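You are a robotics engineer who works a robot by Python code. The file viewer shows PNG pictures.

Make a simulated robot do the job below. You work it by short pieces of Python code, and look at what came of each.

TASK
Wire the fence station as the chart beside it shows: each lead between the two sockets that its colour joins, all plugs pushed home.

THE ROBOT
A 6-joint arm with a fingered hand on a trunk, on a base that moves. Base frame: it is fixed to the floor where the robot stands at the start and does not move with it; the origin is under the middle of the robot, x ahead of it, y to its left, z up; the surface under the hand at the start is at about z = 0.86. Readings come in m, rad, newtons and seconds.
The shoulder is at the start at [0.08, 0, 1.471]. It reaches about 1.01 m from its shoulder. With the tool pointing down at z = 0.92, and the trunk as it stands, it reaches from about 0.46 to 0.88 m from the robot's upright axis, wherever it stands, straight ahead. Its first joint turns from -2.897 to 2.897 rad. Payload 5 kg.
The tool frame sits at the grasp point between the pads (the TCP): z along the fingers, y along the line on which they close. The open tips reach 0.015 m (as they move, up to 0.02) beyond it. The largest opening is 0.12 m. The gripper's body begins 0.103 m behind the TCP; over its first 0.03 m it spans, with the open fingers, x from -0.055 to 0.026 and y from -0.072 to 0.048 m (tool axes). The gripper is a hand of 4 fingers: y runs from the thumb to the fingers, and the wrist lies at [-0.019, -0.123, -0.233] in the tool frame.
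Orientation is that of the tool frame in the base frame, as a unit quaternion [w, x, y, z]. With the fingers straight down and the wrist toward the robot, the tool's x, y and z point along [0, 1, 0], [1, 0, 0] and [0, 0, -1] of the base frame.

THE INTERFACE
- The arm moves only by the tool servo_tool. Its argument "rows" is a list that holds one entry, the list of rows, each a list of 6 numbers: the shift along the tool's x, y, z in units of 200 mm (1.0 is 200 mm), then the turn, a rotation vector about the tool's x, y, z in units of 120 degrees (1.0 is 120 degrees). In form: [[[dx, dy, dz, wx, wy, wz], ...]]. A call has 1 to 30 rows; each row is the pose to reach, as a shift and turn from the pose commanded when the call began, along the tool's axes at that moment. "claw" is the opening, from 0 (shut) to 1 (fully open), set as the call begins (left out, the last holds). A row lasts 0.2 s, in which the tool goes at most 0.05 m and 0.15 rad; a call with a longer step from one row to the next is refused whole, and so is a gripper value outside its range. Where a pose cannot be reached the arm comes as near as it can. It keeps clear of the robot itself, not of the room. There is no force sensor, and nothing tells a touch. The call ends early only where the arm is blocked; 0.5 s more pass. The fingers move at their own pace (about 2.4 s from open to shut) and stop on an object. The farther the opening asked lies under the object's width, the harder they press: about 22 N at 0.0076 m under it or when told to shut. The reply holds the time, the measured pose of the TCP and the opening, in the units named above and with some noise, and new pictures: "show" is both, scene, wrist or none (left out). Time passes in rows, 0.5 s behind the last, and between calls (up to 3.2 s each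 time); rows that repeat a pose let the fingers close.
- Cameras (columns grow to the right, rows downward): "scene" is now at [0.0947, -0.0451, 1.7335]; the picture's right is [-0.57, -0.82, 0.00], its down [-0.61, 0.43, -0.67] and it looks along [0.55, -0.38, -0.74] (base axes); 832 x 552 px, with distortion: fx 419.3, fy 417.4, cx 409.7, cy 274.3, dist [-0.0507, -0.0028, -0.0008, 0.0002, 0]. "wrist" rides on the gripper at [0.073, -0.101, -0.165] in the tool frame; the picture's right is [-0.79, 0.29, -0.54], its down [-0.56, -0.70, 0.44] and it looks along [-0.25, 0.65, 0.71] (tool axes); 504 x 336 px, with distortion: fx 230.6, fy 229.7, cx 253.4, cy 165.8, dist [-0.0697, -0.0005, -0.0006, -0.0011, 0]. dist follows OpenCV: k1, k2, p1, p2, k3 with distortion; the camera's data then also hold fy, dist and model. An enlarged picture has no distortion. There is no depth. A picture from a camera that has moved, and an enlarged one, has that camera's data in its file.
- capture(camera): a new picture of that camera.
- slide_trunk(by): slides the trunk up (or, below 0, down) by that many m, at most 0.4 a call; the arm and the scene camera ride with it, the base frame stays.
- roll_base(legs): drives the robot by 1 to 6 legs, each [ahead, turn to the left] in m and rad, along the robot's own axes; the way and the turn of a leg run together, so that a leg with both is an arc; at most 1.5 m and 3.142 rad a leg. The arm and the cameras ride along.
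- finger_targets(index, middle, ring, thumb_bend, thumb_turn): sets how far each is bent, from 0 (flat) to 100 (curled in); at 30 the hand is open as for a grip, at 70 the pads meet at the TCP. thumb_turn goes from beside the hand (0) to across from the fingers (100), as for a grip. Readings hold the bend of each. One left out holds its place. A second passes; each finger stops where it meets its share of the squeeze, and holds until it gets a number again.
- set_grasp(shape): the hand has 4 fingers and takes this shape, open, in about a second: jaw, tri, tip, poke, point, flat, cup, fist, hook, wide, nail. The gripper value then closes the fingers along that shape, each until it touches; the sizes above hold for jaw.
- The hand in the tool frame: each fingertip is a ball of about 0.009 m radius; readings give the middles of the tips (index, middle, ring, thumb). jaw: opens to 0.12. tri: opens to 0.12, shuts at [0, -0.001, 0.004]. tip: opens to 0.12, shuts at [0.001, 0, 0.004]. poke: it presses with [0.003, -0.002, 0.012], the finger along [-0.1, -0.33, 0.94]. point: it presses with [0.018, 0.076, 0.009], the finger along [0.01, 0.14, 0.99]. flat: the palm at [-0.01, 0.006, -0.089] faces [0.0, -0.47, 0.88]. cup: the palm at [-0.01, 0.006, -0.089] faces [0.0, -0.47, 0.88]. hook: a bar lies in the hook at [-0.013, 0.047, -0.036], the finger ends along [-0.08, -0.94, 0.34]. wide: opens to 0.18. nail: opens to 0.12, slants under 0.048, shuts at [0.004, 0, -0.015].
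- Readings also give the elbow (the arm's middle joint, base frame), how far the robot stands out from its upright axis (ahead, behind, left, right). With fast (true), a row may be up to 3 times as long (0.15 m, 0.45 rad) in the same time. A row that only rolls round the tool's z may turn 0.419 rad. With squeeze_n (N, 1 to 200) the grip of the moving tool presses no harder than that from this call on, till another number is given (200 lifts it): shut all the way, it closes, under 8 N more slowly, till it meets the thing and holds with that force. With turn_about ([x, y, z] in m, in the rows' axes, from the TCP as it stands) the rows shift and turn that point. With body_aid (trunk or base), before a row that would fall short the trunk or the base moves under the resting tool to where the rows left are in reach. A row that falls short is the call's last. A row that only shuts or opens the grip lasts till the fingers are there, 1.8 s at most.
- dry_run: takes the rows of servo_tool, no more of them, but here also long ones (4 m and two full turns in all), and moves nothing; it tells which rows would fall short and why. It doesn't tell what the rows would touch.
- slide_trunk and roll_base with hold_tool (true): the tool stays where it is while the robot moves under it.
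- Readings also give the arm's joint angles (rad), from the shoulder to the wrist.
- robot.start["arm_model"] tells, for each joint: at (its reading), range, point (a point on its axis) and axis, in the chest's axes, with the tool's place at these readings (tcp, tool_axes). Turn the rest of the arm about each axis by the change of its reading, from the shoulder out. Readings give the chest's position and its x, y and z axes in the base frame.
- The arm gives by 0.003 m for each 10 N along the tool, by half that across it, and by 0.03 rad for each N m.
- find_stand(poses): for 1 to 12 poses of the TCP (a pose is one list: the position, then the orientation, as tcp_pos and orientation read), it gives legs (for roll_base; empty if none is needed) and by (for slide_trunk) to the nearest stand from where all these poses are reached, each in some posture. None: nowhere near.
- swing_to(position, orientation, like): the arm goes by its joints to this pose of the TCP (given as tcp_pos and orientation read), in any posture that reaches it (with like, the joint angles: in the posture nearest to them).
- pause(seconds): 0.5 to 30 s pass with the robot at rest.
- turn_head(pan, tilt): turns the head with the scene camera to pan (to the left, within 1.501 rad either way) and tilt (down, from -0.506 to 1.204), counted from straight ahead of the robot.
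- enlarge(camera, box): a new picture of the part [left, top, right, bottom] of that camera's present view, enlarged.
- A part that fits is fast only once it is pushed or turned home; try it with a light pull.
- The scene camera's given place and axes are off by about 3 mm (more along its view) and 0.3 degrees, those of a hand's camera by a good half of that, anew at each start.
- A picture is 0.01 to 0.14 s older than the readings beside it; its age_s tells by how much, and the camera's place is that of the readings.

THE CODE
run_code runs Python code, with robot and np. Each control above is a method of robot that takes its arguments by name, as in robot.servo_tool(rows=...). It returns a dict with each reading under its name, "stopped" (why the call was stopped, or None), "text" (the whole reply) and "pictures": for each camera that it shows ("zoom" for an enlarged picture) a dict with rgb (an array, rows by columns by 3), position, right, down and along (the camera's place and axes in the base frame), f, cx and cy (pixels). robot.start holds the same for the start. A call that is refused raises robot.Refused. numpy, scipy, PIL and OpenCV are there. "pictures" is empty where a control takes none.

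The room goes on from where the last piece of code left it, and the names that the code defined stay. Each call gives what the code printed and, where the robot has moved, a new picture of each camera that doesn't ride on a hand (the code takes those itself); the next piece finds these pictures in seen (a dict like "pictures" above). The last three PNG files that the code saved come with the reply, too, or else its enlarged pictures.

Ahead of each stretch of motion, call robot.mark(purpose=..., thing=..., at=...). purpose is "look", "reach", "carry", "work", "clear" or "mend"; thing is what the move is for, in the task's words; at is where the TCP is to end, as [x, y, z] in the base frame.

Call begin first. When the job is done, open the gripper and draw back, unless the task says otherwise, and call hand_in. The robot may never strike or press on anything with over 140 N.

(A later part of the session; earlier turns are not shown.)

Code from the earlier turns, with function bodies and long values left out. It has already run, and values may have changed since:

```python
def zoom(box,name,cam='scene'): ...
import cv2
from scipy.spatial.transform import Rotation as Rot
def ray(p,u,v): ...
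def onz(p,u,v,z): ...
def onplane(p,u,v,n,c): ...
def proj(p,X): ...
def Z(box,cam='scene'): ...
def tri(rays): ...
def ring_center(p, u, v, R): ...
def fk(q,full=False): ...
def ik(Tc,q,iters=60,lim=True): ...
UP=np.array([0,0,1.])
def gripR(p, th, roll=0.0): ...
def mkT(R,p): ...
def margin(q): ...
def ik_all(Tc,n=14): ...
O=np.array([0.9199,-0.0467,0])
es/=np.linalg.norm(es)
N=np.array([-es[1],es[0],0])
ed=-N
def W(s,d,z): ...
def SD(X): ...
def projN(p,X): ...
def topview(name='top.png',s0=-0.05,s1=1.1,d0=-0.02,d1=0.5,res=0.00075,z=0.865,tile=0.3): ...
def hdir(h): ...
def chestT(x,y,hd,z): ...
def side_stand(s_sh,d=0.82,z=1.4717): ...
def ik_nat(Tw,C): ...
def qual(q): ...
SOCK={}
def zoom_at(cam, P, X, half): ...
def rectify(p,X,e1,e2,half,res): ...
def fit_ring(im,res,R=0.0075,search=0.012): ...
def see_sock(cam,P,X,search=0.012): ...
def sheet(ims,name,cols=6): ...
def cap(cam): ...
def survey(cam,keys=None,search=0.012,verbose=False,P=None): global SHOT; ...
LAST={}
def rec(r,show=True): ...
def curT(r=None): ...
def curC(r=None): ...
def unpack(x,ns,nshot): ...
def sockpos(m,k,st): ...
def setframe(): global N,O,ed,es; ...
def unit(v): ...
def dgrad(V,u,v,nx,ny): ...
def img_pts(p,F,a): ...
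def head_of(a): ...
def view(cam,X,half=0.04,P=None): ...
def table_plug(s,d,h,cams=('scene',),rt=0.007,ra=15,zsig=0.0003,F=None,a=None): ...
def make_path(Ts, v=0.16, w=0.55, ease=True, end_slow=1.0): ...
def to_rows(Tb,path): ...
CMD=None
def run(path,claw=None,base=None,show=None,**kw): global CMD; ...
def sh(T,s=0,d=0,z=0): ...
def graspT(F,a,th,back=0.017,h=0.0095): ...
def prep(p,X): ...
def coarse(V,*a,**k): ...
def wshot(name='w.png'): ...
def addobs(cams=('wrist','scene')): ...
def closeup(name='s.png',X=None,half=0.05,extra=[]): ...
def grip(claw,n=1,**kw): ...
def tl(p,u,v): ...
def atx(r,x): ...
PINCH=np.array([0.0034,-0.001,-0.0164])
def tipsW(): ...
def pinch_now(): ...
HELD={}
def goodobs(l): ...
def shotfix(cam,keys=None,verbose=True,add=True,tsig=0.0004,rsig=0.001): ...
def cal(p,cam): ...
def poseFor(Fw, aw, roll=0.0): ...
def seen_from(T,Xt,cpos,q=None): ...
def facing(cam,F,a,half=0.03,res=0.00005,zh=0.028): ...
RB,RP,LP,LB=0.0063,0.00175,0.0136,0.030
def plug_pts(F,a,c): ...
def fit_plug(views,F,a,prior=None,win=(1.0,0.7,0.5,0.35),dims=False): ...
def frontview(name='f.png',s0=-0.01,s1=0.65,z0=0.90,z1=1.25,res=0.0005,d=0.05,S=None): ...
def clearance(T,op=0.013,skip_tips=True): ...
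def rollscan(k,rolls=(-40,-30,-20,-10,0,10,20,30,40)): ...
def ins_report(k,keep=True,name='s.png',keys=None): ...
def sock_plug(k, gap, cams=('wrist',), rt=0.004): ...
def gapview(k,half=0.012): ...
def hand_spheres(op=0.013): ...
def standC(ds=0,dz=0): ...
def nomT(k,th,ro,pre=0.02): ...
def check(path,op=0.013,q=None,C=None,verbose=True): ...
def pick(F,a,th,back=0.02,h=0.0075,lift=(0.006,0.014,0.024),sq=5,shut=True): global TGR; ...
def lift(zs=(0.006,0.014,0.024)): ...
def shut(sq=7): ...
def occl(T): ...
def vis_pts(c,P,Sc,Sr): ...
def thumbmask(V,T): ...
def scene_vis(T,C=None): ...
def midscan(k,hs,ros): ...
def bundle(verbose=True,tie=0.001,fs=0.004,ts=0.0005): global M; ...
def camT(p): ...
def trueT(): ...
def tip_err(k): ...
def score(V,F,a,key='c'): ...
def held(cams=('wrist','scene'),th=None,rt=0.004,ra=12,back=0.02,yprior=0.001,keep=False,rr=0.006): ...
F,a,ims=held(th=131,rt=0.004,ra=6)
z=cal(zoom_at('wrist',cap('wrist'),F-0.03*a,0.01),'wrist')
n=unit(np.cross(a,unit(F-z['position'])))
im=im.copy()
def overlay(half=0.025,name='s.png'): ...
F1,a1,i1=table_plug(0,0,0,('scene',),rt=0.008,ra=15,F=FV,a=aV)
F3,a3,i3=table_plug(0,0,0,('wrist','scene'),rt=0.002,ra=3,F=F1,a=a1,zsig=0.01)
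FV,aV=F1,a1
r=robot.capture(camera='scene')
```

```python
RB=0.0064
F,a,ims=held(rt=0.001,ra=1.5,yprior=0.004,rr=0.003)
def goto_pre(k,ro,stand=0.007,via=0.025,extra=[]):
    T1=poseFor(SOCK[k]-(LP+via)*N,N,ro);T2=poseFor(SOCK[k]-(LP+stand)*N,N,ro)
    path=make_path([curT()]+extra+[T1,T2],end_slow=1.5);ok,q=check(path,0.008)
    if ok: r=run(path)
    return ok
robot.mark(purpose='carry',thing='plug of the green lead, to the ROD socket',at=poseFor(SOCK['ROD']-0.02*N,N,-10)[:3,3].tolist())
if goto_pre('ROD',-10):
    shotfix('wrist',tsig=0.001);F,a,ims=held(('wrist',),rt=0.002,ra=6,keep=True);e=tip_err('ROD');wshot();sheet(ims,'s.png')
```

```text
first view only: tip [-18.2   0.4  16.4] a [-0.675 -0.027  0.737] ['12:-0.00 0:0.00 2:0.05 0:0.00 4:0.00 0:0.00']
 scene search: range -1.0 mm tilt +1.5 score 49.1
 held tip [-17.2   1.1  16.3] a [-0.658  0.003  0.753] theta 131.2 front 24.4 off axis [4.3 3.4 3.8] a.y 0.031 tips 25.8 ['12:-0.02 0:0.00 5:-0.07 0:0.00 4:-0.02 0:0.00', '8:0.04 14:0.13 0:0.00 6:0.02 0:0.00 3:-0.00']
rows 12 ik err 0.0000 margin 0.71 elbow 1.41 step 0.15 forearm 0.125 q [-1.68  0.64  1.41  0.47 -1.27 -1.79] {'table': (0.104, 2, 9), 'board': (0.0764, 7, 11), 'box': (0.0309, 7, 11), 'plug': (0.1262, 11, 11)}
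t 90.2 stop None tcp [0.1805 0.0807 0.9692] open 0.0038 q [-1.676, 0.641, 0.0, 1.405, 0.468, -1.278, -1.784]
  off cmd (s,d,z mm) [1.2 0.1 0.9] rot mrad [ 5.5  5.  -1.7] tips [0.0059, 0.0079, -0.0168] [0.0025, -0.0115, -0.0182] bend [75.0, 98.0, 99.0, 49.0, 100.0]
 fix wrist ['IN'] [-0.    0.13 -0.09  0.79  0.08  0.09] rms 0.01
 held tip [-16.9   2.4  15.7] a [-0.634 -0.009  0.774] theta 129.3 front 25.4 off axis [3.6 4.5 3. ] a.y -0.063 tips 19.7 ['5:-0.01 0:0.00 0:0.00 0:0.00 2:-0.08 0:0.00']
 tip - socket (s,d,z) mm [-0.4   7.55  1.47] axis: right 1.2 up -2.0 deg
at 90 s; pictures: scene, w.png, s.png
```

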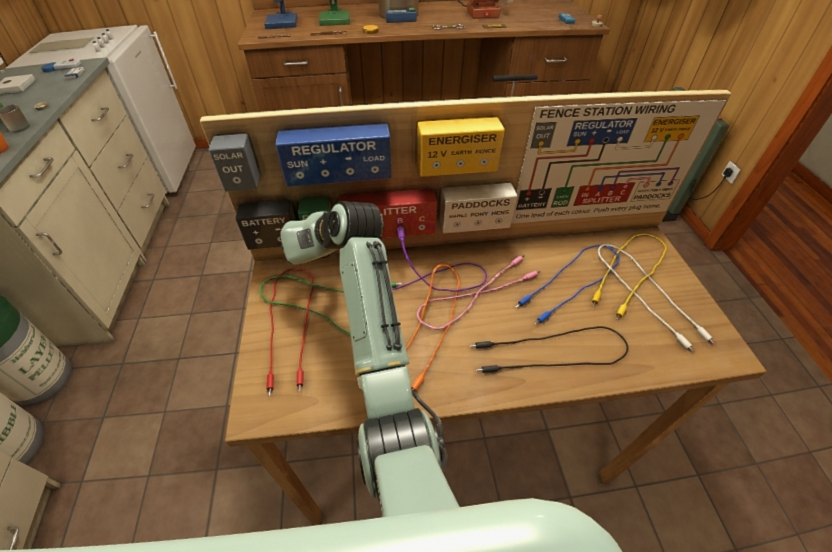

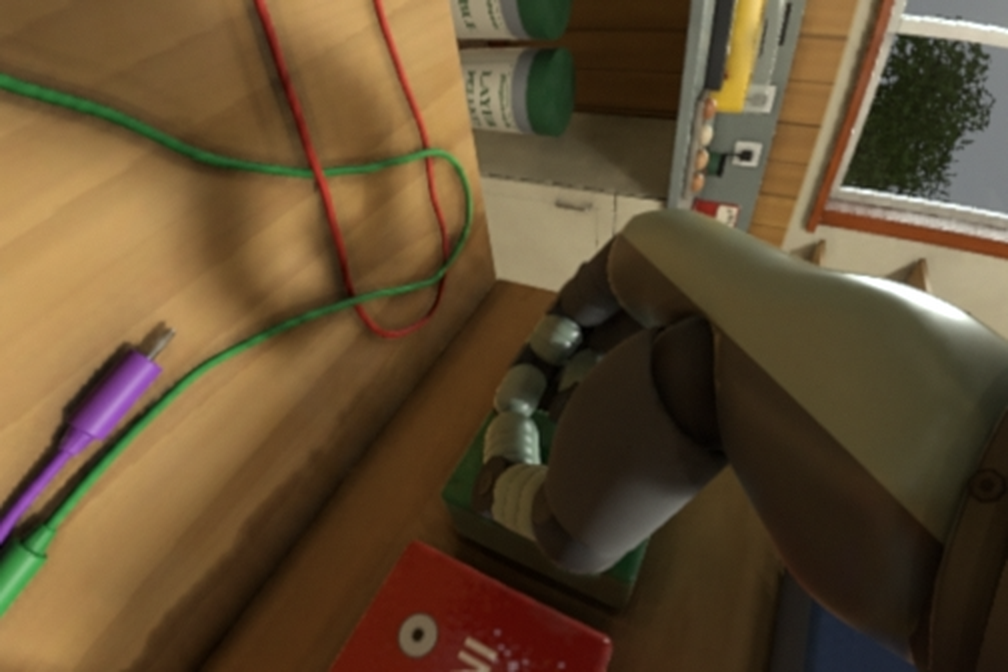

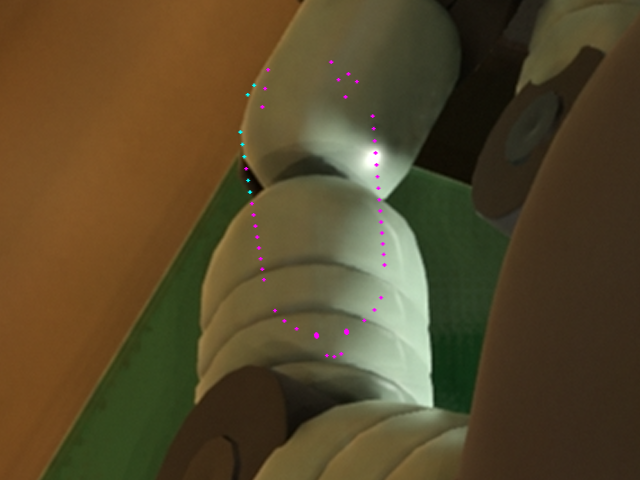

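```python
def topw(cam,s0,s1,d0,d1,res=0.0004,z=0.864):
    ss=np.arange(s0,s1,res);dd=np.arange(d0,d1,res);G=O+ss[None,:,None]*es+dd[:,None,None]*ed+z*UP
    P=cap(cam);H,Wd=P['rgb'].shape[:2];u,v,zz=projN(cal(P,cam),G);out=cv2.remap(P['rgb'],u.astype(np.float32),v.astype(np.float32),cv2.INTER_CUBIC);n=int(0.16/res) if cam=='wrist' else int(0.24/res)
    Xc=(G-P['position']);rr=np.hypot(Xc@P['right'],Xc@P['down'])/np.maximum(zz,1e-3);bad=(zz<0.02)|(rr>1.7);out[bad]=0
    for i in range(0,len(dd),n):
        for j in range(0,len(ss),n):
            uu,vv=u[i:i+n,j:j+n],v[i:i+n,j:j+n];gd=~bad[i:i+n,j:j+n]
            if not gd.any(): continue
            box=[max(uu[gd].min()-3,0),max(vv[gd].min()-3,0),min(uu[gd].max()+3,Wd-1),min(vv[gd].max()+3,H-1)]
            if box[2]-box[0]<12 or box[3]-box[1]<12: continue
            zp=cal(Z(box,cam),cam);a_,b_,_=projN(zp,G[i:i+n,j:j+n]);t=cv2.remap(zp['rgb'],a_.astype(np.float32),b_.astype(np.float32),cv2.INTER_CUBIC)
            m=(a_>=0)&(b_>=0)&(a_<zp['rgb'].shape[1]-1)&(b_<zp['rgb'].shape[0]-1)&gd;out[i:i+n,j:j+n][m]=t[m]
    out=out.copy()
    for s in np.arange(np.ceil(s0*20)/20,s1,0.05):
        x=int((s-s0)/res)
        if abs(s*10-round(s*10))<.01: cv2.putText(out,'%.1f'%s,(x-12,12),0,0.45,(255,255,255),1)
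        for d in np.arange(np.ceil(d0*20)/20,d1,0.05):
            y=int((d-d0)/res);cv2.drawMarker(out,(x,y),(255,255,255),0,5,1)
            if abs(d*10-round(d*10))<.01: cv2.putText(out,'%.1f'%d,(0,y+4),0,0.45,(255,255,255),1)
    return out
a_=topw('wrist',0.0,0.42,0,0.35,0.0005);b_=topw('scene',0.0,0.55,0,0.42,0.0006);sheet([a_,b_],'s.png')
```

```text
at 90 s; pictures: s.png
```

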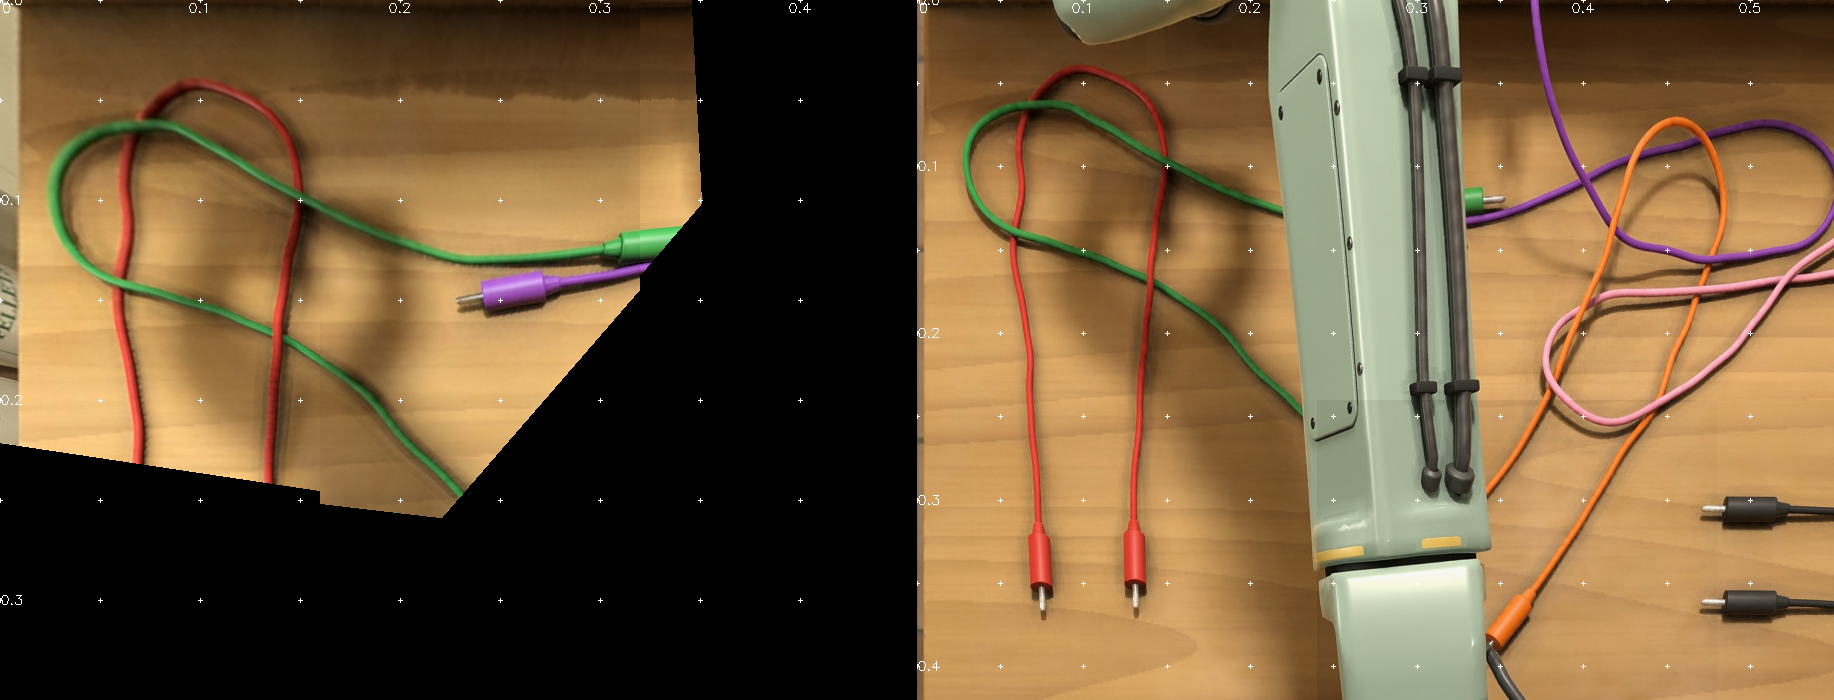

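```python
FV,aV,ims=table_plug(.257,.145,97,('wrist',),rt=0.008,ra=15)
TG=graspT(FV,aV,28,back=0.021,h=0.0165);yv=TG[:3,1]
TA=TG.copy();TA[:3,3]-=0.005*yv
path=make_path([curT(),sh(curT(),d=0.05,z=0.005),sh(TA,z=0.045,d=0.035),sh(TA,z=0.015,d=0.002)],v=0.16,w=0.6);ok,q=check(path,0.024)
print(clearance(TA,0.024))
robot.mark(purpose='reach',thing='far plug of the purple lead',at=TA[:3,3].tolist())
if ok:
    r=run(path,claw=0.2);shotfix('wrist',tsig=0.001)
    FV,aV,ims=table_plug(0,0,0,('wrist',),rt=0.004,ra=6,F=FV,a=aV);closeup(X=FV-0.02*aV,half=0.06)
```

```text
plug mid [0.2568 0.147  0.8669] head 100.5 pitch -0.1 score 18.7 ['28:0.13 10:-0.17 3:0.17 1:0.19 0:0.00 2:0.07']
rows 23 ik err 0.0001 margin 0.53 elbow 1.29 step 0.12 forearm 0.108 q [-1.45  0.56  1.29  0.59 -1.32 -0.13] {'table': (0.0264, 2, 22), 'board': (0.08, 3, 22), 'box': (0.0366, 7, 0), 'plug': (0.0172, 14, 22)}
{'table': (0.0114, 2), 'board': (0.078, 3), 'box': (0.0445, 10), 'plug': (0.0174, 14)}
t 95.5 stop None tcp [0.2583 0.1503 0.8749] open 0.0241 q [-1.447, 0.565, 0.0, 1.276, 0.597, -1.318, -0.138]
  off cmd (s,d,z mm) [-0.6 -2.4 -0.5] rot mrad [ 0.3  5.7 -1.1] tips [0.0042, 0.0208, -0.015] [0.003, -0.0229, -0.0175] bend [72.0, 93.0, 95.0, 48.0, 100.0]
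 fix wrist ['B+', 'B-', 'ROD', 'IN', 'A', 'C'] [-0.18  0.27  0.45 -0.55  0.89 -0.27] rms 0.02
plug mid [0.2566 0.1463 0.8666] head 101.3 pitch -0.1 score 20.0 ['18:0.09 10:-0.19 6:0.01 6:0.06 4:0.10 3:0.08']
at 95 s; pictures: scene, s.png
```

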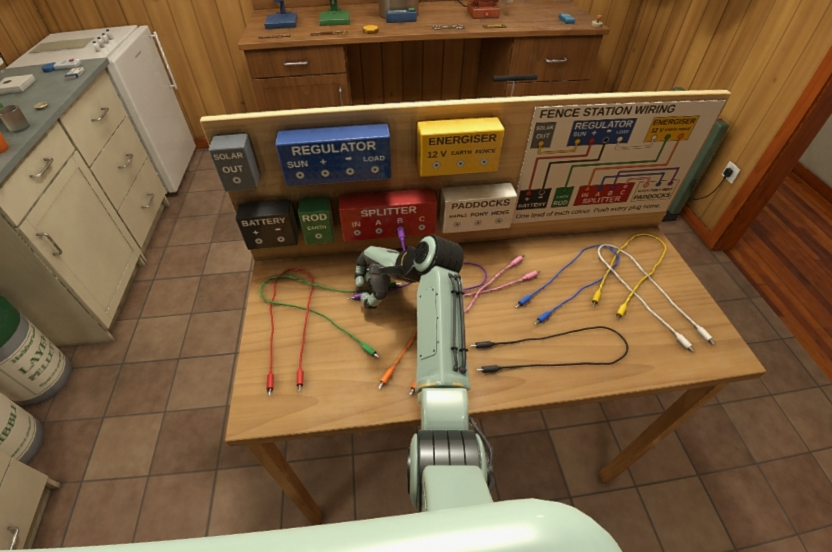

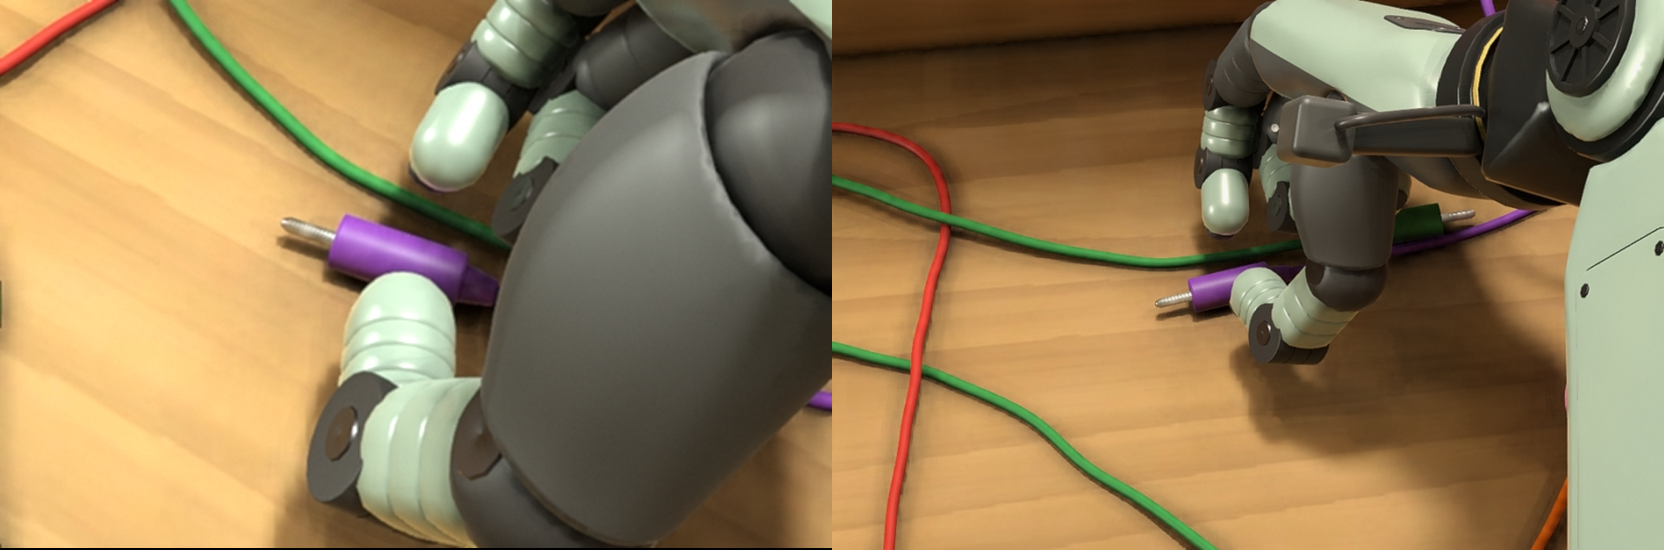

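```python
TG=graspT(FV,aV,28,back=0.022,h=0.0165);yv=TG[:3,1];TA=TG.copy();TA[:3,3]-=0.005*yv
TB=TA.copy();TB[:3,3]-=0.012*yv;TC=TA.copy();TC[:3,3]+=-0.03*yv-0.002*UP
robot.mark(purpose='work',thing='far plug of the purple lead (roll it clear of the green cord)',at=TC[:3,3].tolist())
path=make_path([curT(),TA,TB,TC],v=0.045);ok,q=check(path,0.024)
r=run(path);print(tipsW())
FV,aV,ims=table_plug(0,0,0,('wrist',),rt=0.012,ra=21,F=FV-0.026*yv,a=aV);closeup(X=FV-0.02*aV,half=0.06)
```

```text
rows 8 ik err 0.0001 margin 0.67 elbow 1.23 step 0.04 forearm 0.093 q [-1.43  0.49  1.36  0.61 -1.34 -0.16] {'table': (0.0094, 2, 7), 'board': (0.0772, 3, 1), 'box': (0.0406, 3, 0), 'plug': (0.0151, 14, 0)}
t 97.2 stop None tcp [0.2664 0.1804 0.8623] open 0.0241 q [-1.431, 0.49, 0.0, 1.372, 0.597, -1.34, -0.166]
  off cmd (s,d,z mm) [0.8 1.2 3.9] rot mrad [ -5.8 -16.1  -9.3] tips [0.0042, 0.0208, -0.015] [0.0028, -0.0216, -0.0171] bend [72.0, 93.0, 95.0, 48.0, 100.0]
[array([0.2652, 0.1595, 0.0178]), array([0.2759, 0.2006, 0.0186])]
plug mid [0.2635 0.171  0.8668] head 105.1 pitch -0.3 score 20.3 ['17:0.07 10:0.04 2:0.16 6:0.02 2:0.16 1:0.13']
at 98 s; pictures: scene, s.png
```

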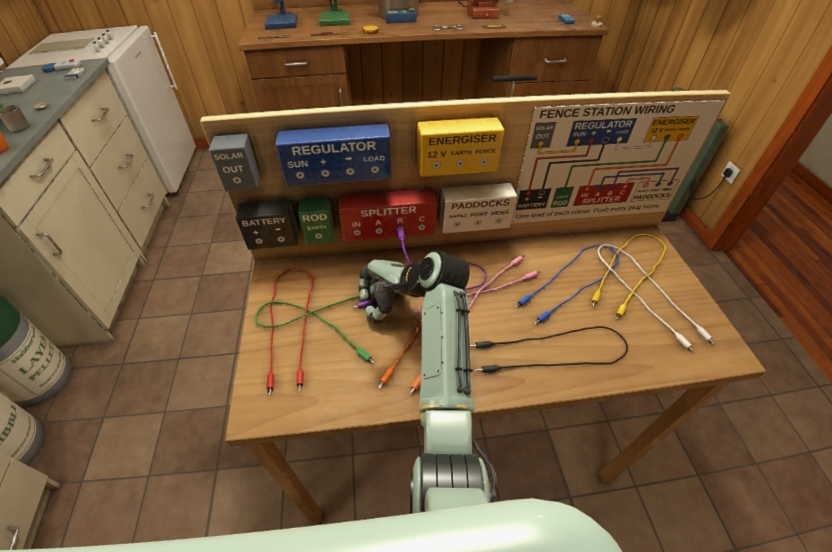

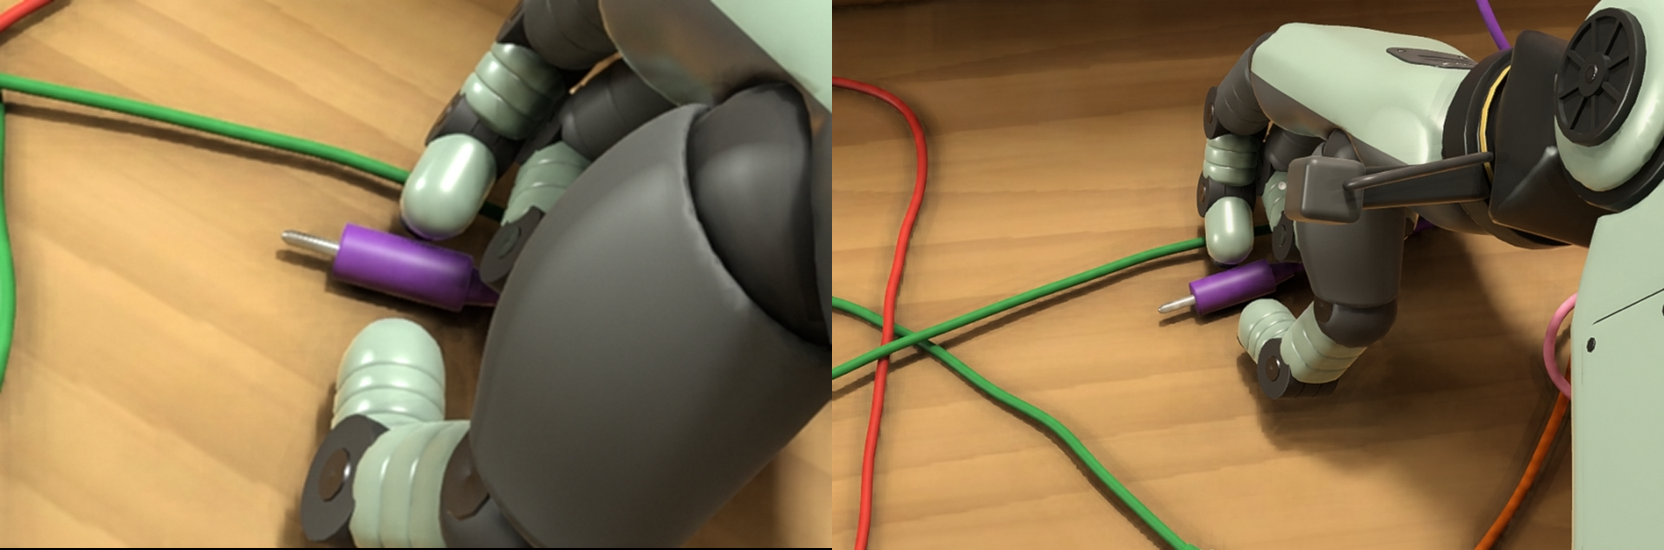

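```python
T=curT();c=T[:3,:3]@PINCH+T[:3,3];R2=gripR(aV,8);T2=mkT(R2,c-0.002*UP-R2@PINCH)
path=make_path([T,sh(T2,z=0.0005)],w=0.4);ok,q=check(path,0.024);r=run(path);print(tipsW())
a_=topw('wrist',0.15,0.42,0.05,0.33,0.0004);b_=topw('scene',0.0,0.55,0,0.42,0.0006);sheet([a_,b_],'s.png')
```

```text
rows 8 ik err 0.0000 margin 0.64 elbow 1.38 step 0.06 forearm 0.096 q [-1.54  0.47  1.49  0.29 -1.37 -0.23] {'table': (0.0122, 2, 7), 'board': (0.1083, 3, 0), 'box': (0.068, 9, 5), 'plug': (0.0408, 14, 0)}
t 100.1 stop None tcp [0.2725 0.1789 0.8541] open 0.0241 q [-1.534, 0.475, 0.0, 1.471, 0.295, -1.365, -0.22]
  off cmd (s,d,z mm) [ 0.7 -0.4 -6.1] rot mrad [10.1 13.5  9.7] tips [0.0042, 0.0208, -0.015] [0.0028, -0.0216, -0.0171] bend [72.0, 93.0, 95.0, 48.0, 100.0]
[array([0.2653, 0.1591, 0.0093]), array([0.2777, 0.1997, 0.0117])]
at 100 s; pictures: scene, s.png
```

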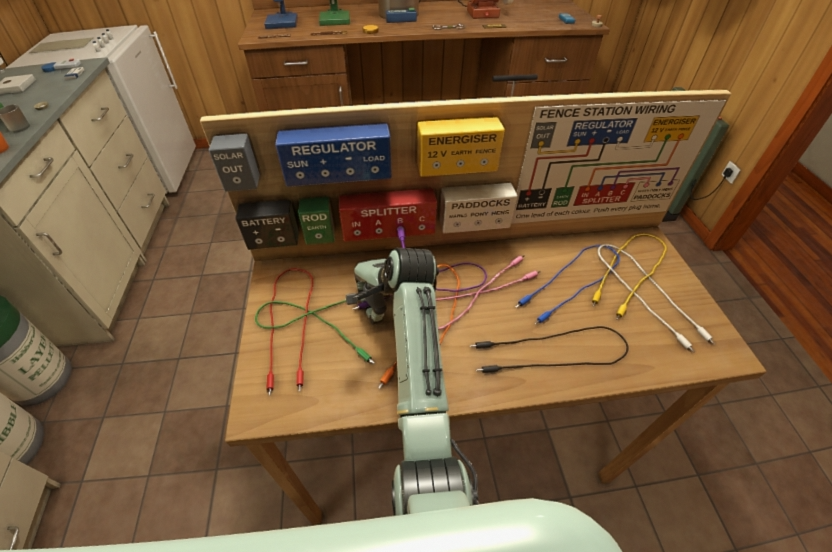

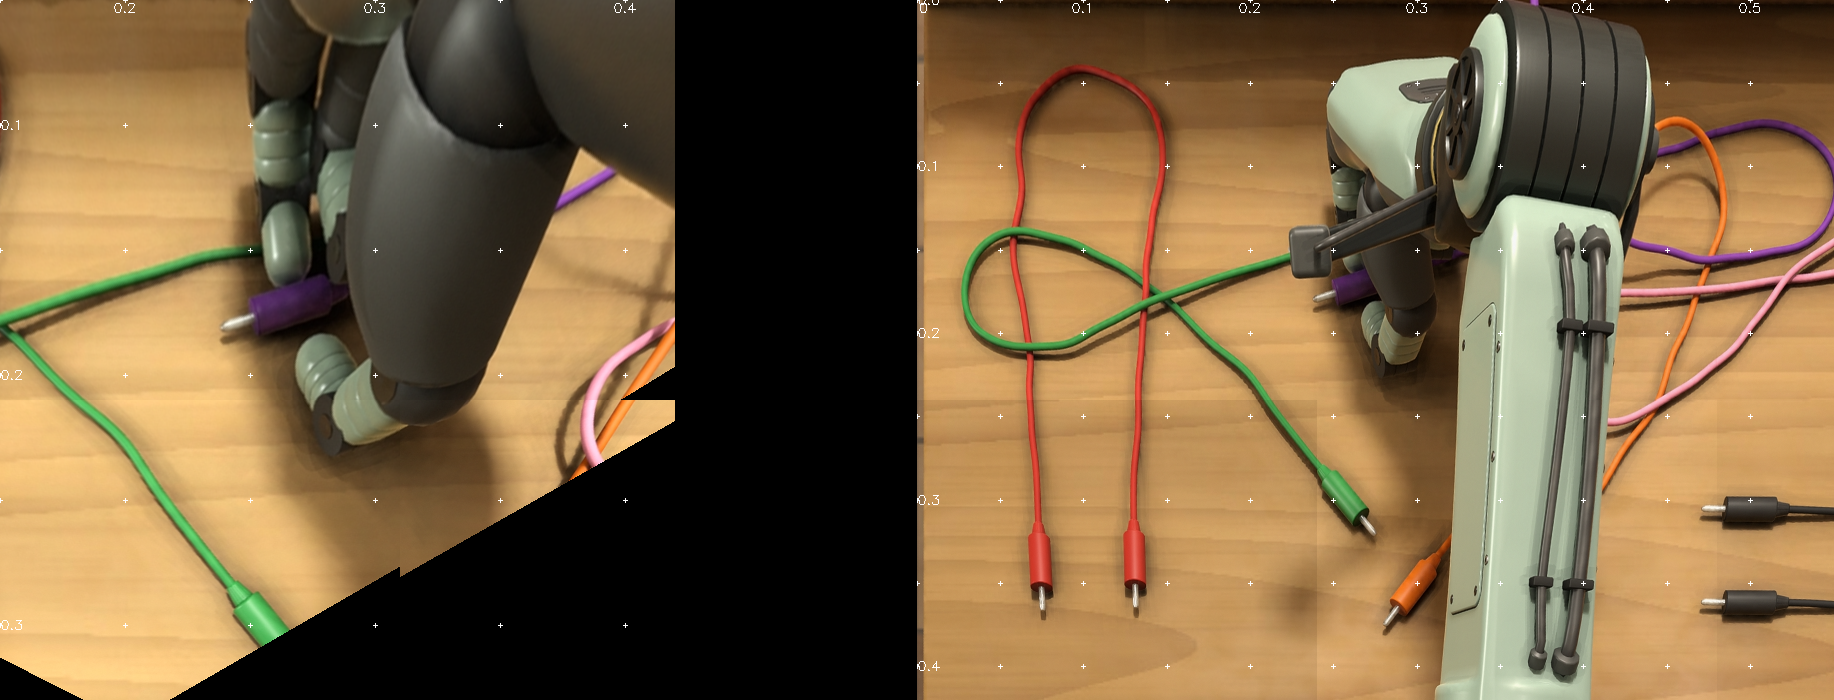

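```python
Tb=CMD;yv=curT()[:3,1]
TB=sh(Tb,z=0.0045);TC=sh(Tb,z=0.0035);TC[:3,3]-=0.045*unit([yv[0],yv[1],0])
robot.mark(purpose='work',thing='far plug of the purple lead (roll it clear of the green lead)',at=(curT()[:3,3]-0.045*yv).tolist())
r=run(make_path([Tb,TB,TC],v=0.05),base=CMD);print(tipsW())
FV,aV,ims=table_plug(0,0,0,('wrist',),rt=0.012,ra=21,F=FV-0.043*unit([yv[0],yv[1],0]),a=aV)
a_=topw('wrist',0.15,0.42,0.05,0.33,0.0004);sheet([a_]+ims,'s.png')
```

```text
t 102.2 stop None tcp [0.2838 0.2232 0.8589] open 0.0241 q [-1.508, 0.375, 0.0, 1.648, 0.305, -1.445, -0.22]
  off cmd (s,d,z mm) [ 0.5  0.4 -4.8] rot mrad [10.1 13.5  9.7] tips [0.0042, 0.0208, -0.015] [0.0028, -0.0216, -0.0171] bend [72.0, 93.0, 95.0, 48.0, 100.0]
[array([0.2766, 0.2034, 0.0141]), array([0.289 , 0.244 , 0.0165])]
plug mid [0.2857 0.2088 0.8664] head 126.6 pitch 0.1 score 7.1 ['12:-0.02 7:-0.02 0:0.00 1:0.05 0:0.00 1:-0.14']
at 102 s; pictures: scene, s.png
```

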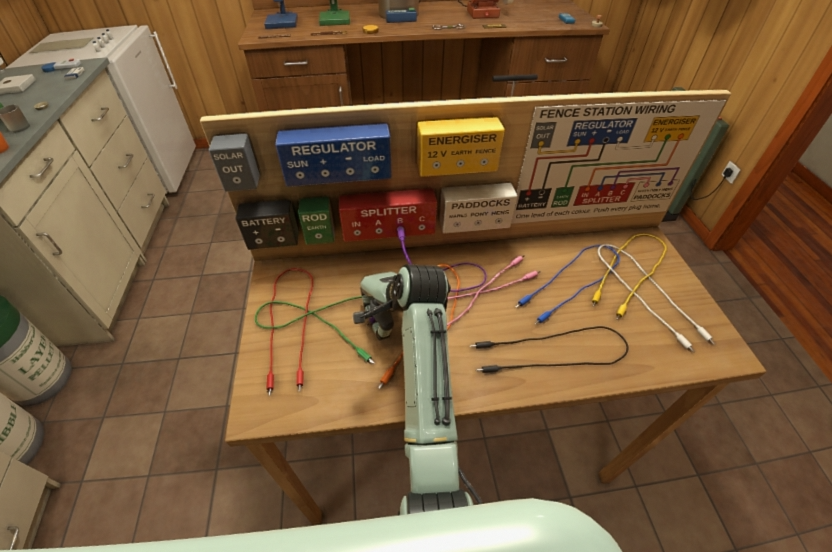

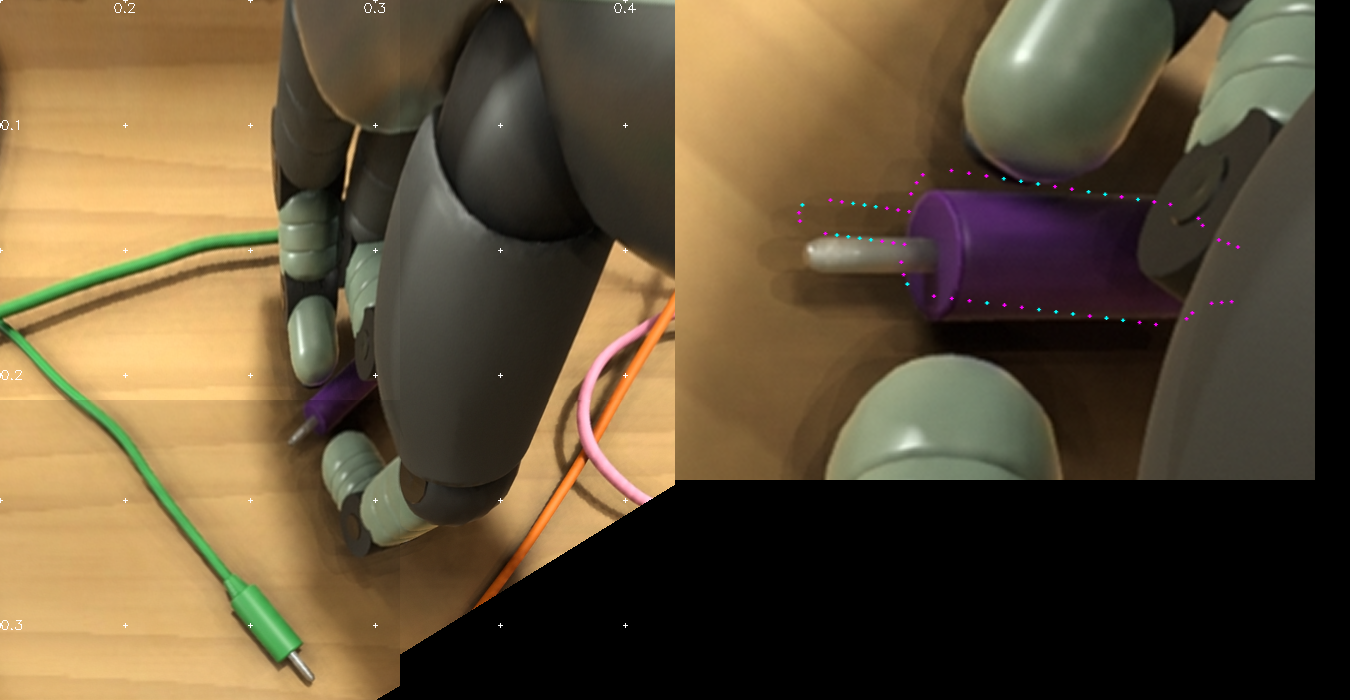

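```python
FV,aV,ims=table_plug(.2855,.210,135,('wrist',),rt=0.004,ra=9)
TG=graspT(FV,aV,17,back=0.02,h=0.0165);print(clearance(sh(TG,z=-.007),0.024))
path=make_path([curT(),sh(TG,z=0.004)],w=0.4,v=0.06);ok,q=check(path,0.024)
robot.mark(purpose='reach',thing='far plug of the purple lead',at=sh(TG,z=-.007)[:3,3].tolist())
if ok:
    r=run(path);print(tipsW())
    FV,aV,ims=table_plug(0,0,0,('wrist',),rt=0.005,ra=12,F=FV,a=aV);closeup(X=FV-0.02*aV,half=0.05,extra=ims)
```

```text
plug mid [0.2866 0.2093 0.8666] head 133.4 pitch 0.1 score 19.8 ['19:0.08 14:0.09 0:0.00 6:0.04 0:0.00 2:0.02']
{'table': (0.0046, 2), 'board': (0.1173, 9), 'box': (0.0748, 9), 'plug': (0.0492, 14)}
rows 10 ik err 0.0001 margin 0.41 elbow 1.21 step 0.07 forearm 0.104 q [-1.4   0.62  1.21  0.67 -1.6  -0.73] {'table': (0.0105, 2, 0), 'board': (0.1173, 9, 9), 'box': (0.0724, 9, 9), 'plug': (0.0485, 14, 9)}
t 104.5 stop None tcp [0.2874 0.2081 0.8647] open 0.0241 q [-1.4, 0.62, 0.0, 1.213, 0.677, -1.602, -0.73]
  off cmd (s,d,z mm) [-1.1  1.9  0.9] rot mrad [-2.9  2.7 -2.5] tips [0.0042, 0.0208, -0.015] [0.0028, -0.0216, -0.0171] bend [72.0, 93.0, 95.0, 48.0, 100.0]
[array([0.2734, 0.1927, 0.0203]), array([0.304 , 0.2222, 0.0218])]
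plug mid [0.2865 0.2099 0.8664] head 135.0 pitch -0.1 score 19.4 ['19:0.08 12:-0.18 6:-0.10 6:-0.08 2:-0.10 2:-0.00']
at 105 s; pictures: scene, s.png
```

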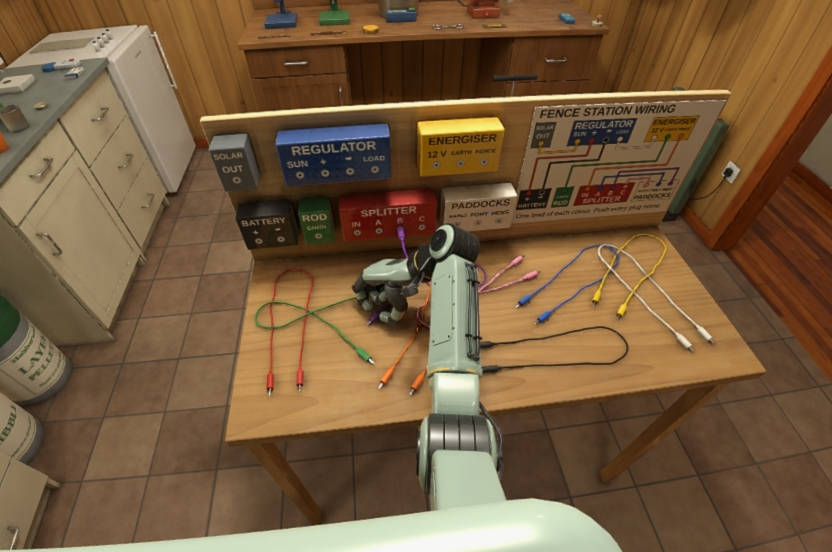

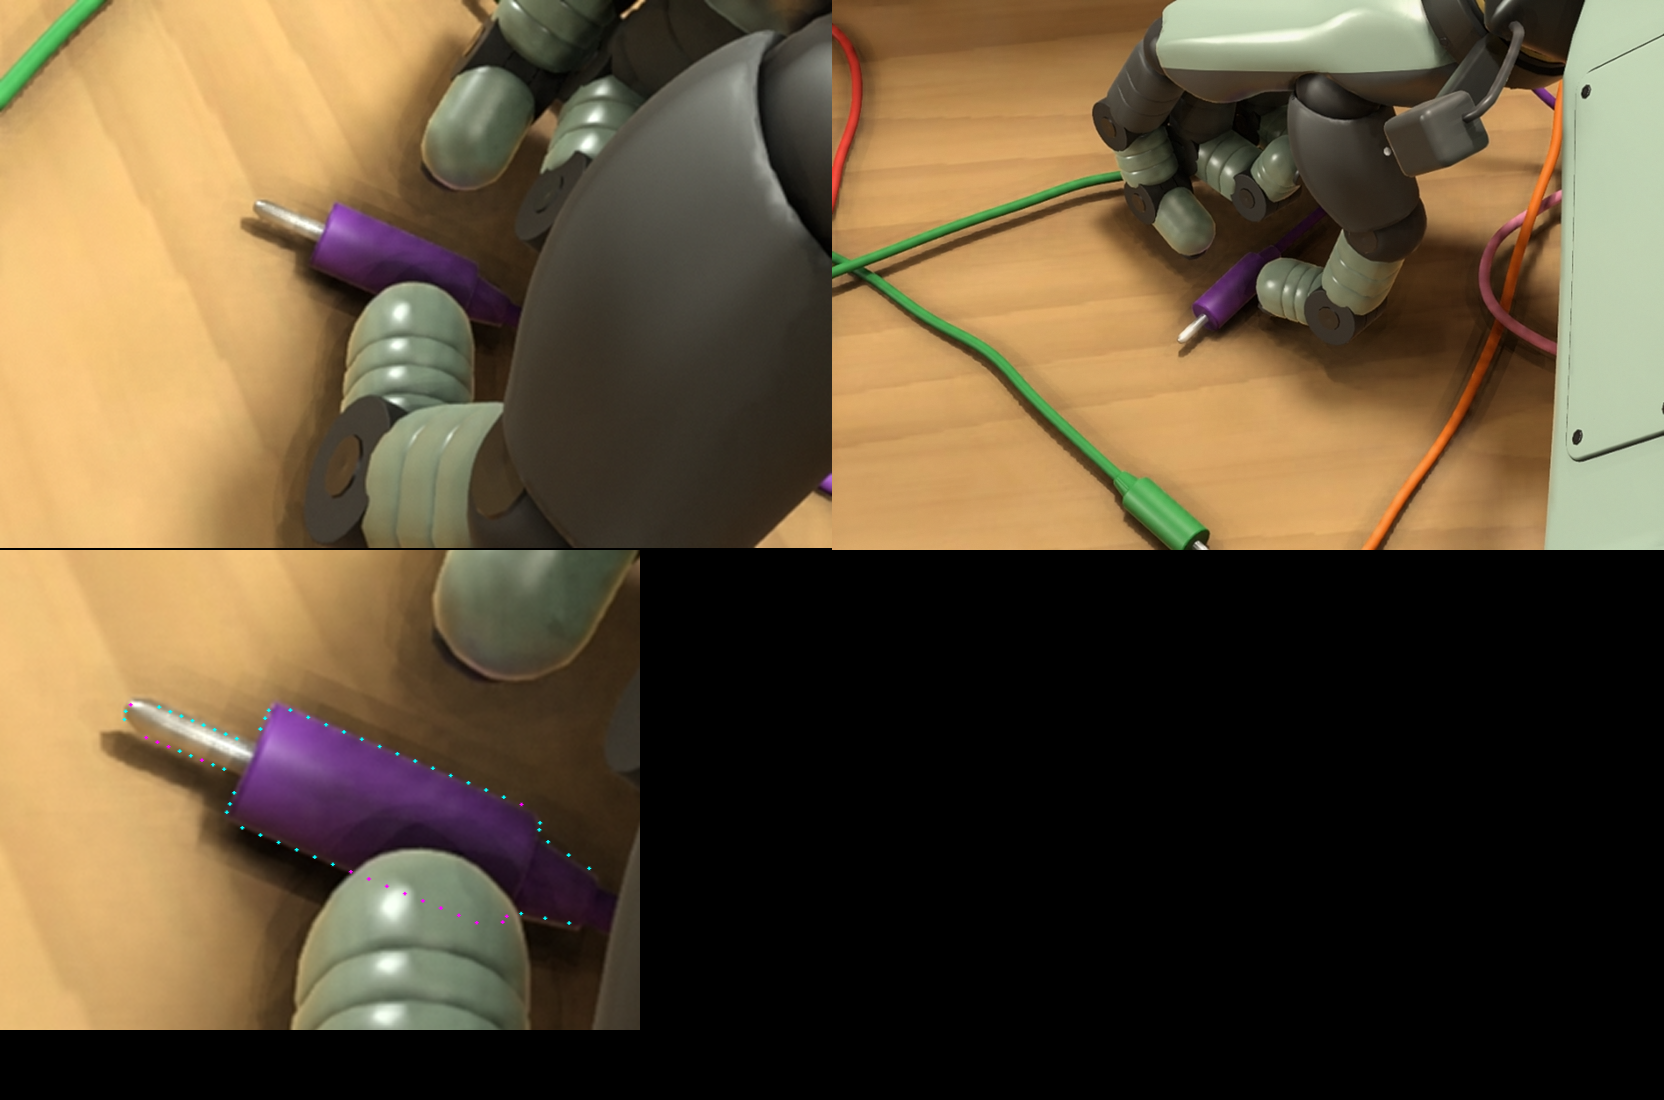

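```python
if pick(FV,aV,19,back=0.02,h=0.008,shut=False):
    shut(7)
    robot.mark(purpose='carry',thing='far plug of the purple lead',at=nomT('HENS',19,35,.04)[:3,3].tolist())
    lift();shotfix('scene');shotfix('wrist',tsig=0.001)
    F,a,ims=held(th=19,back=0.02);sheet(ims,'s.png')
    SCAM=cap('scene')['position'];rollscan('HENS',(20,30,40,50));midscan('HENS',(60,45,30,15),(0,20,40,60))
```

```text
rows 2 ik err 0.0000 margin 0.41 elbow 1.13 step 0.05 forearm 0.117 q [-1.4   0.64  1.13  0.7  -1.59 -0.77] {'table': (0.0031, 2, 1), 'board': (0.1159, 9, 1), 'box': (0.074, 9, 0), 'plug': (0.0469, 14, 1)}
t 105.4 stop None tcp [0.2869 0.2058 0.8538] open 0.0244 q [-1.396, 0.646, 0.0, 1.126, 0.695, -1.59, -0.771]
  off cmd (s,d,z mm) [-1.  -1.3  2.4] rot mrad [-0.5 -6.   2.7] tips [0.0042, 0.0208, -0.015] [0.0028, -0.0216, -0.0171] bend [72.0, 93.0, 95.0, 48.0, 100.0]
 tips [array([0.2728, 0.1905, 0.0093]), array([0.3041, 0.2192, 0.0109])]
t 106.1 stop None tcp [0.2887 0.2061 0.8535] open 0.0149 q [-1.396, 0.646, 0.0, 1.127, 0.693, -1.592, -0.77]
  tips [0.005, 0.0148, -0.015] [0.0032, -0.0183, -0.0171] bend [74.0, 93.0, 95.0, 48.0, 100.0]
t 107.0 stop None tcp [0.2886 0.2061 0.8533] open 0.0081 q [-1.396, 0.646, 0.0, 1.126, 0.695, -1.59, -0.77]
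  tips [0.006, 0.0102, -0.0151] [0.0031, -0.016, -0.0177] bend [75.0, 96.0, 98.0, 48.0, 100.0]
 tips [array([0.2808, 0.1994, 0.0095]), array([0.3018, 0.2155, 0.0111])]
t 108.0 stop None tcp [0.2891 0.2067 0.8747] open 0.0069 q [-1.396, 0.653, 0.0, 1.176, 0.696, -1.634, -0.733]
  off cmd (s,d,z mm) [ 1.3 -0.5 -0.7] rot mrad [ 0.4 -4.3  2.9] tips [0.0054, 0.0098, -0.0155] [0.0033, -0.0167, -0.016] bend [75.0, 98.0, 100.0, 48.0, 100.0]
 fix scene ['OUT', 'SUN', 'R+', 'R-', 'LOAD', 'B+', 'B-', 'ROD', 'IN', 'A', 'C', '12V', 'EARTH', 'FENCE', 'PONY', 'HENS'] [-0.    0.07 -0.01  0.    0.05 -0.01] rms 0.05
 fix wrist ['B-', 'ROD', 'IN'] [0.1  0.21 0.49 0.71 0.27 0.41] rms 0.02
 first view only: tip [36.2 -3.9 -2.2] a [ 0.945 -0.015  0.328] ['8:-0.05 7:0.19 1:0.08 4:-0.06 2:-0.01 0:0.00']
 scene search: range +6.0 mm tilt +3.0 score 8.3
 held tip [34.9 -0.8  2.7] a [0.931 0.022 0.363] theta 21.3 front 21.6 off axis [-2.3  1.9  5.7] a.y 0.103 tips 26.6 ['9:0.04 7:0.13 1:-0.17 0:0.00 0:0.00 0:0.00', '4:-0.05 5:0.04 1:-0.12 1:0.02 0:0.00 0:0.00']
20 cam [0.543 0.065 1.179] {'box': (-0.0004, 18), 'plug': (0.1709, 11)} ik 0.54
30 cam [0.58  0.065 1.183] {'box': (0.0096, 18), 'plug': (0.1778, 11)} ik 0.51
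40 cam [0.617 0.065 1.18 ] {'box': (0.0124, 0), 'plug': (0.1855, 11)} ik 0.35
50 cam [0.653 0.065 1.171] {'box': (0.0124, 0), 'plug': (0.1938, 11)} ik -0.07
60 ro0: 0.019 n4 ang17 ik0.67 | ro20: 0.017 n4 ang37 ik0.50 | ro40: -1.000 n0 ang0 ik-1.00 | ro60: -1.000 n0 ang0 ik-1.00 |
45 ro0: 0.012 n3 ang19 ik0.69 | ro20: 0.008 n4 ang37 ik0.49 | ro40: -1.000 n0 ang0 ik-1.00 | ro60: -1.000 n0 ang0 ik-1.00 |
30 ro0: -0.013 n0 ang25 ik0.67 | ro20: -0.001 n3 ang38 ik0.48 | ro40: 0.001 n4 ang55 ik0.19 | ro60: -1.000 n0 ang0 ik-1.00 |
15 ro0: -0.043 n0 ang32 ik0.62 | ro20: -0.010 n0 ang40 ik0.47 | ro40: -0.009 n2 ang52 ik0.43 | ro60: -1.000 n0 ang0 ik-1.00 |
at 108 s; pictures: scene, s.png
```

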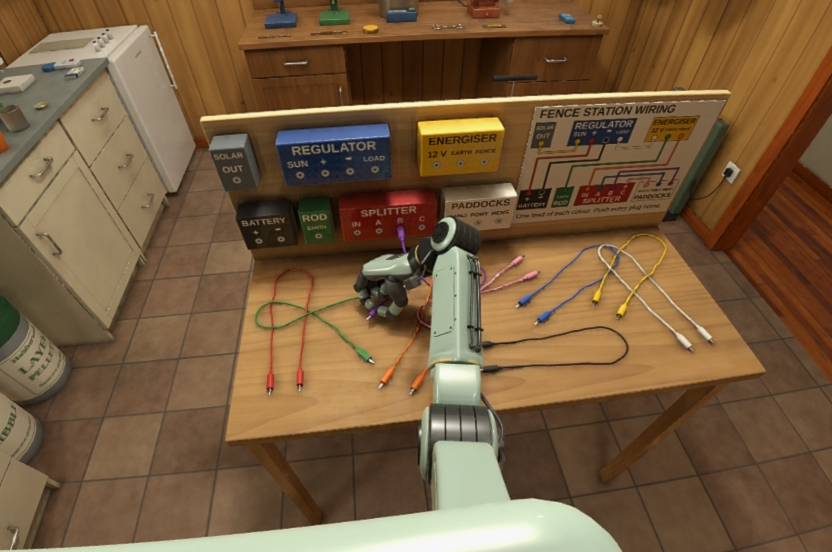

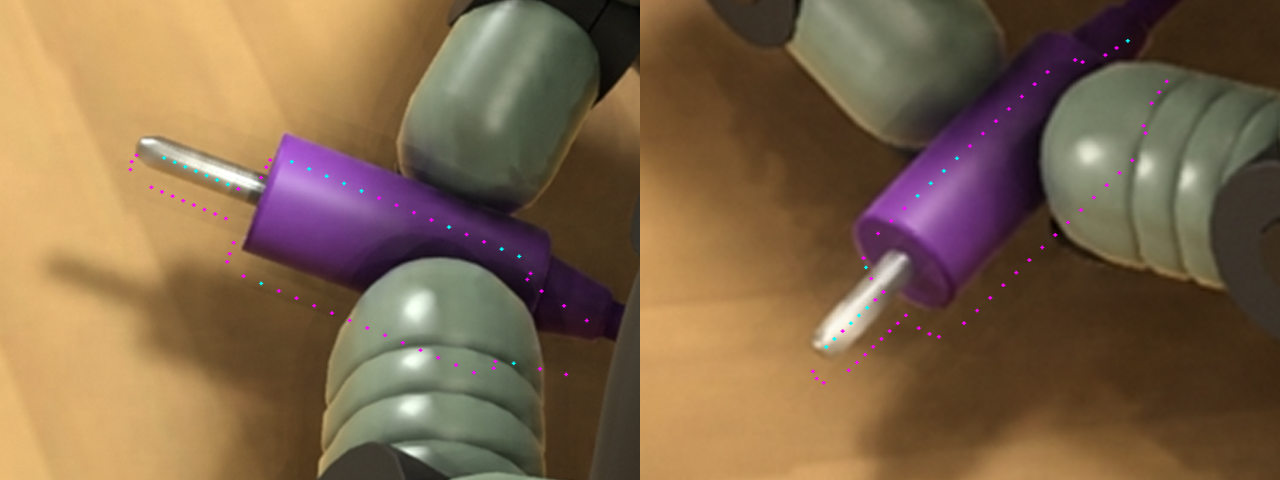

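```python
def held(cams=('wrist','scene'),th=None,rt=0.004,ra=12,back=0.02,yprior=0.0015,keep=False,rr=0.007):
    T=trueT();R=T[:3,:3];c,y,w=pinch_now();cw=R@c+T[:3,3];yw=R@y
    if th is not None:
        at=np.array([np.cos(np.radians(th)),0,np.sin(np.radians(th))]);at=unit(at-y*(at@y));HELD.update(F=c+back*at+0.003*np.cross(at,y)*np.sign(at[0]),a=at);rt=max(rt,0.005)
    F0=F=R@HELD['F']+T[:3,3];a0=a=R@HELD['a']
    Vs=[v for v in(view(k,F-0.008*a,0.03) for k in cams) if v is not None]
    for V in Vs: V['mask']=thumbmask(V,T);V['vis']=V['mask'](None,None,None)
    c0=Vs[0]['p']['position'];vr=unit(F0-back*a0-c0)
    sc,F,a=coarse(Vs[0],F,a,vr,rt,ra) if rt>0 else (0,F,a)
    if keep: pr=lambda F,a:[((F-back*a-F0+back*a0)@vr)/0.0002,((a-a0)@yw)/0.03,((a-a0)@unit(vr-a0*(vr@a0)))/0.02]
    else: pr=lambda F,a:[((F-back*a-cw)@yw)/yprior,(a@yw)/0.05,((a-a0)@unit(vr-a0*(vr@a0)))/0.07]
    HELD.update(F=R.T@(F-T[:3,3]),a=R.T@a)
    F,a,ims,info=fit_plug(Vs[:1],F,a,pr)
    if len(Vs)>1:
        print(' wrist only: tip',np.round(R.T@(F+LP*a-T[:3,3])*1e3,1),'a',np.round(R.T@a,3),info)
        best=(-1,);ax=unit(np.cross(a,vr));piv=F-(0.028 if abs(vr@a)>.5 else 0.015)*a;lv=(F-piv)@a
        for dr in np.arange(-rr,rr+1e-9,0.0004):
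            for an in np.arange(-9,9.1,1.5):
                a2=Rot.from_rotvec(ax*np.radians(an)).apply(a);F2=piv+dr*unit(piv-c0)+lv*a2
                s=score(Vs[1],F2,a2,'')+score(Vs[1],F2,a2)-0.01*an**2
                if s>best[0]: best=(s,F2,a2,dr,an)
        F,a=best[1:3];print(' scene search: range %+.1f mm tilt %+.1f score %.1f'%(best[3]*1e3,best[4],best[0]))
        HELD.update(F=R.T@(F-T[:3,3]),a=R.T@a)
        F,a,ims,info=fit_plug(Vs,F,a,lambda F,a:np.array(pr(F,a))*0.4,win=(0.8,0.6,0.5,0.35))
    HELD.update(F=R.T@(F-T[:3,3]),a=R.T@a);at=HELD['a'];off=HELD['F']-c
    print(' held tip',np.round((HELD['F']+LP*at)*1e3,1),'a',np.round(at,3),'theta %.1f'%np.degrees(np.arctan2(at[2],at[0])),'front %.1f'%(off@at*1e3),'off axis',np.round((off-at*(off@at))*1e3,1),'a.y %.3f'%(at@y),'tips %.1f'%(w*1e3),info)
    return F,a,ims
F,a,ims=held(th=19,back=0.02);sheet(ims,'s.png');rollscan('HENS',(20,25,30,35))
```

```text
wrist only: tip [35.7 -0.6 -0.6] a [ 0.935 -0.035  0.352] ['19:-0.04 15:0.05 5:-0.12 6:-0.06 2:-0.05 2:0.20']
 scene search: range -0.2 mm tilt -3.0 score 50.5
 held tip [35.7 -1.2 -1.6] a [ 0.953 -0.075  0.295] theta 17.2 front 20.3 off axis [-0.9  4.8  4.2] a.y 0.006 tips 26.6 ['15:-0.03 16:0.04 6:-0.08 6:-0.04 2:-0.25 0:0.00', '17:-0.08 9:0.03 5:-0.03 5:0.04 2:-0.01 2:-0.03']
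20 cam [0.541 0.04  1.176] {'box': (-0.015, 18), 'plug': (0.1673, 11)} ik 0.42
25 cam [0.559 0.04  1.179] {'box': (-0.015, 18), 'plug': (0.1707, 11)} ik 0.37
30 cam [0.578 0.04  1.18 ] {'box': (0.0025, 18), 'plug': (0.1743, 11)} ik 0.28
35 cam [0.596 0.04  1.18 ] {'box': (0.0091, 11), 'plug': (0.1782, 11)} ik 0.16
at 108 s; pictures: s.png
```

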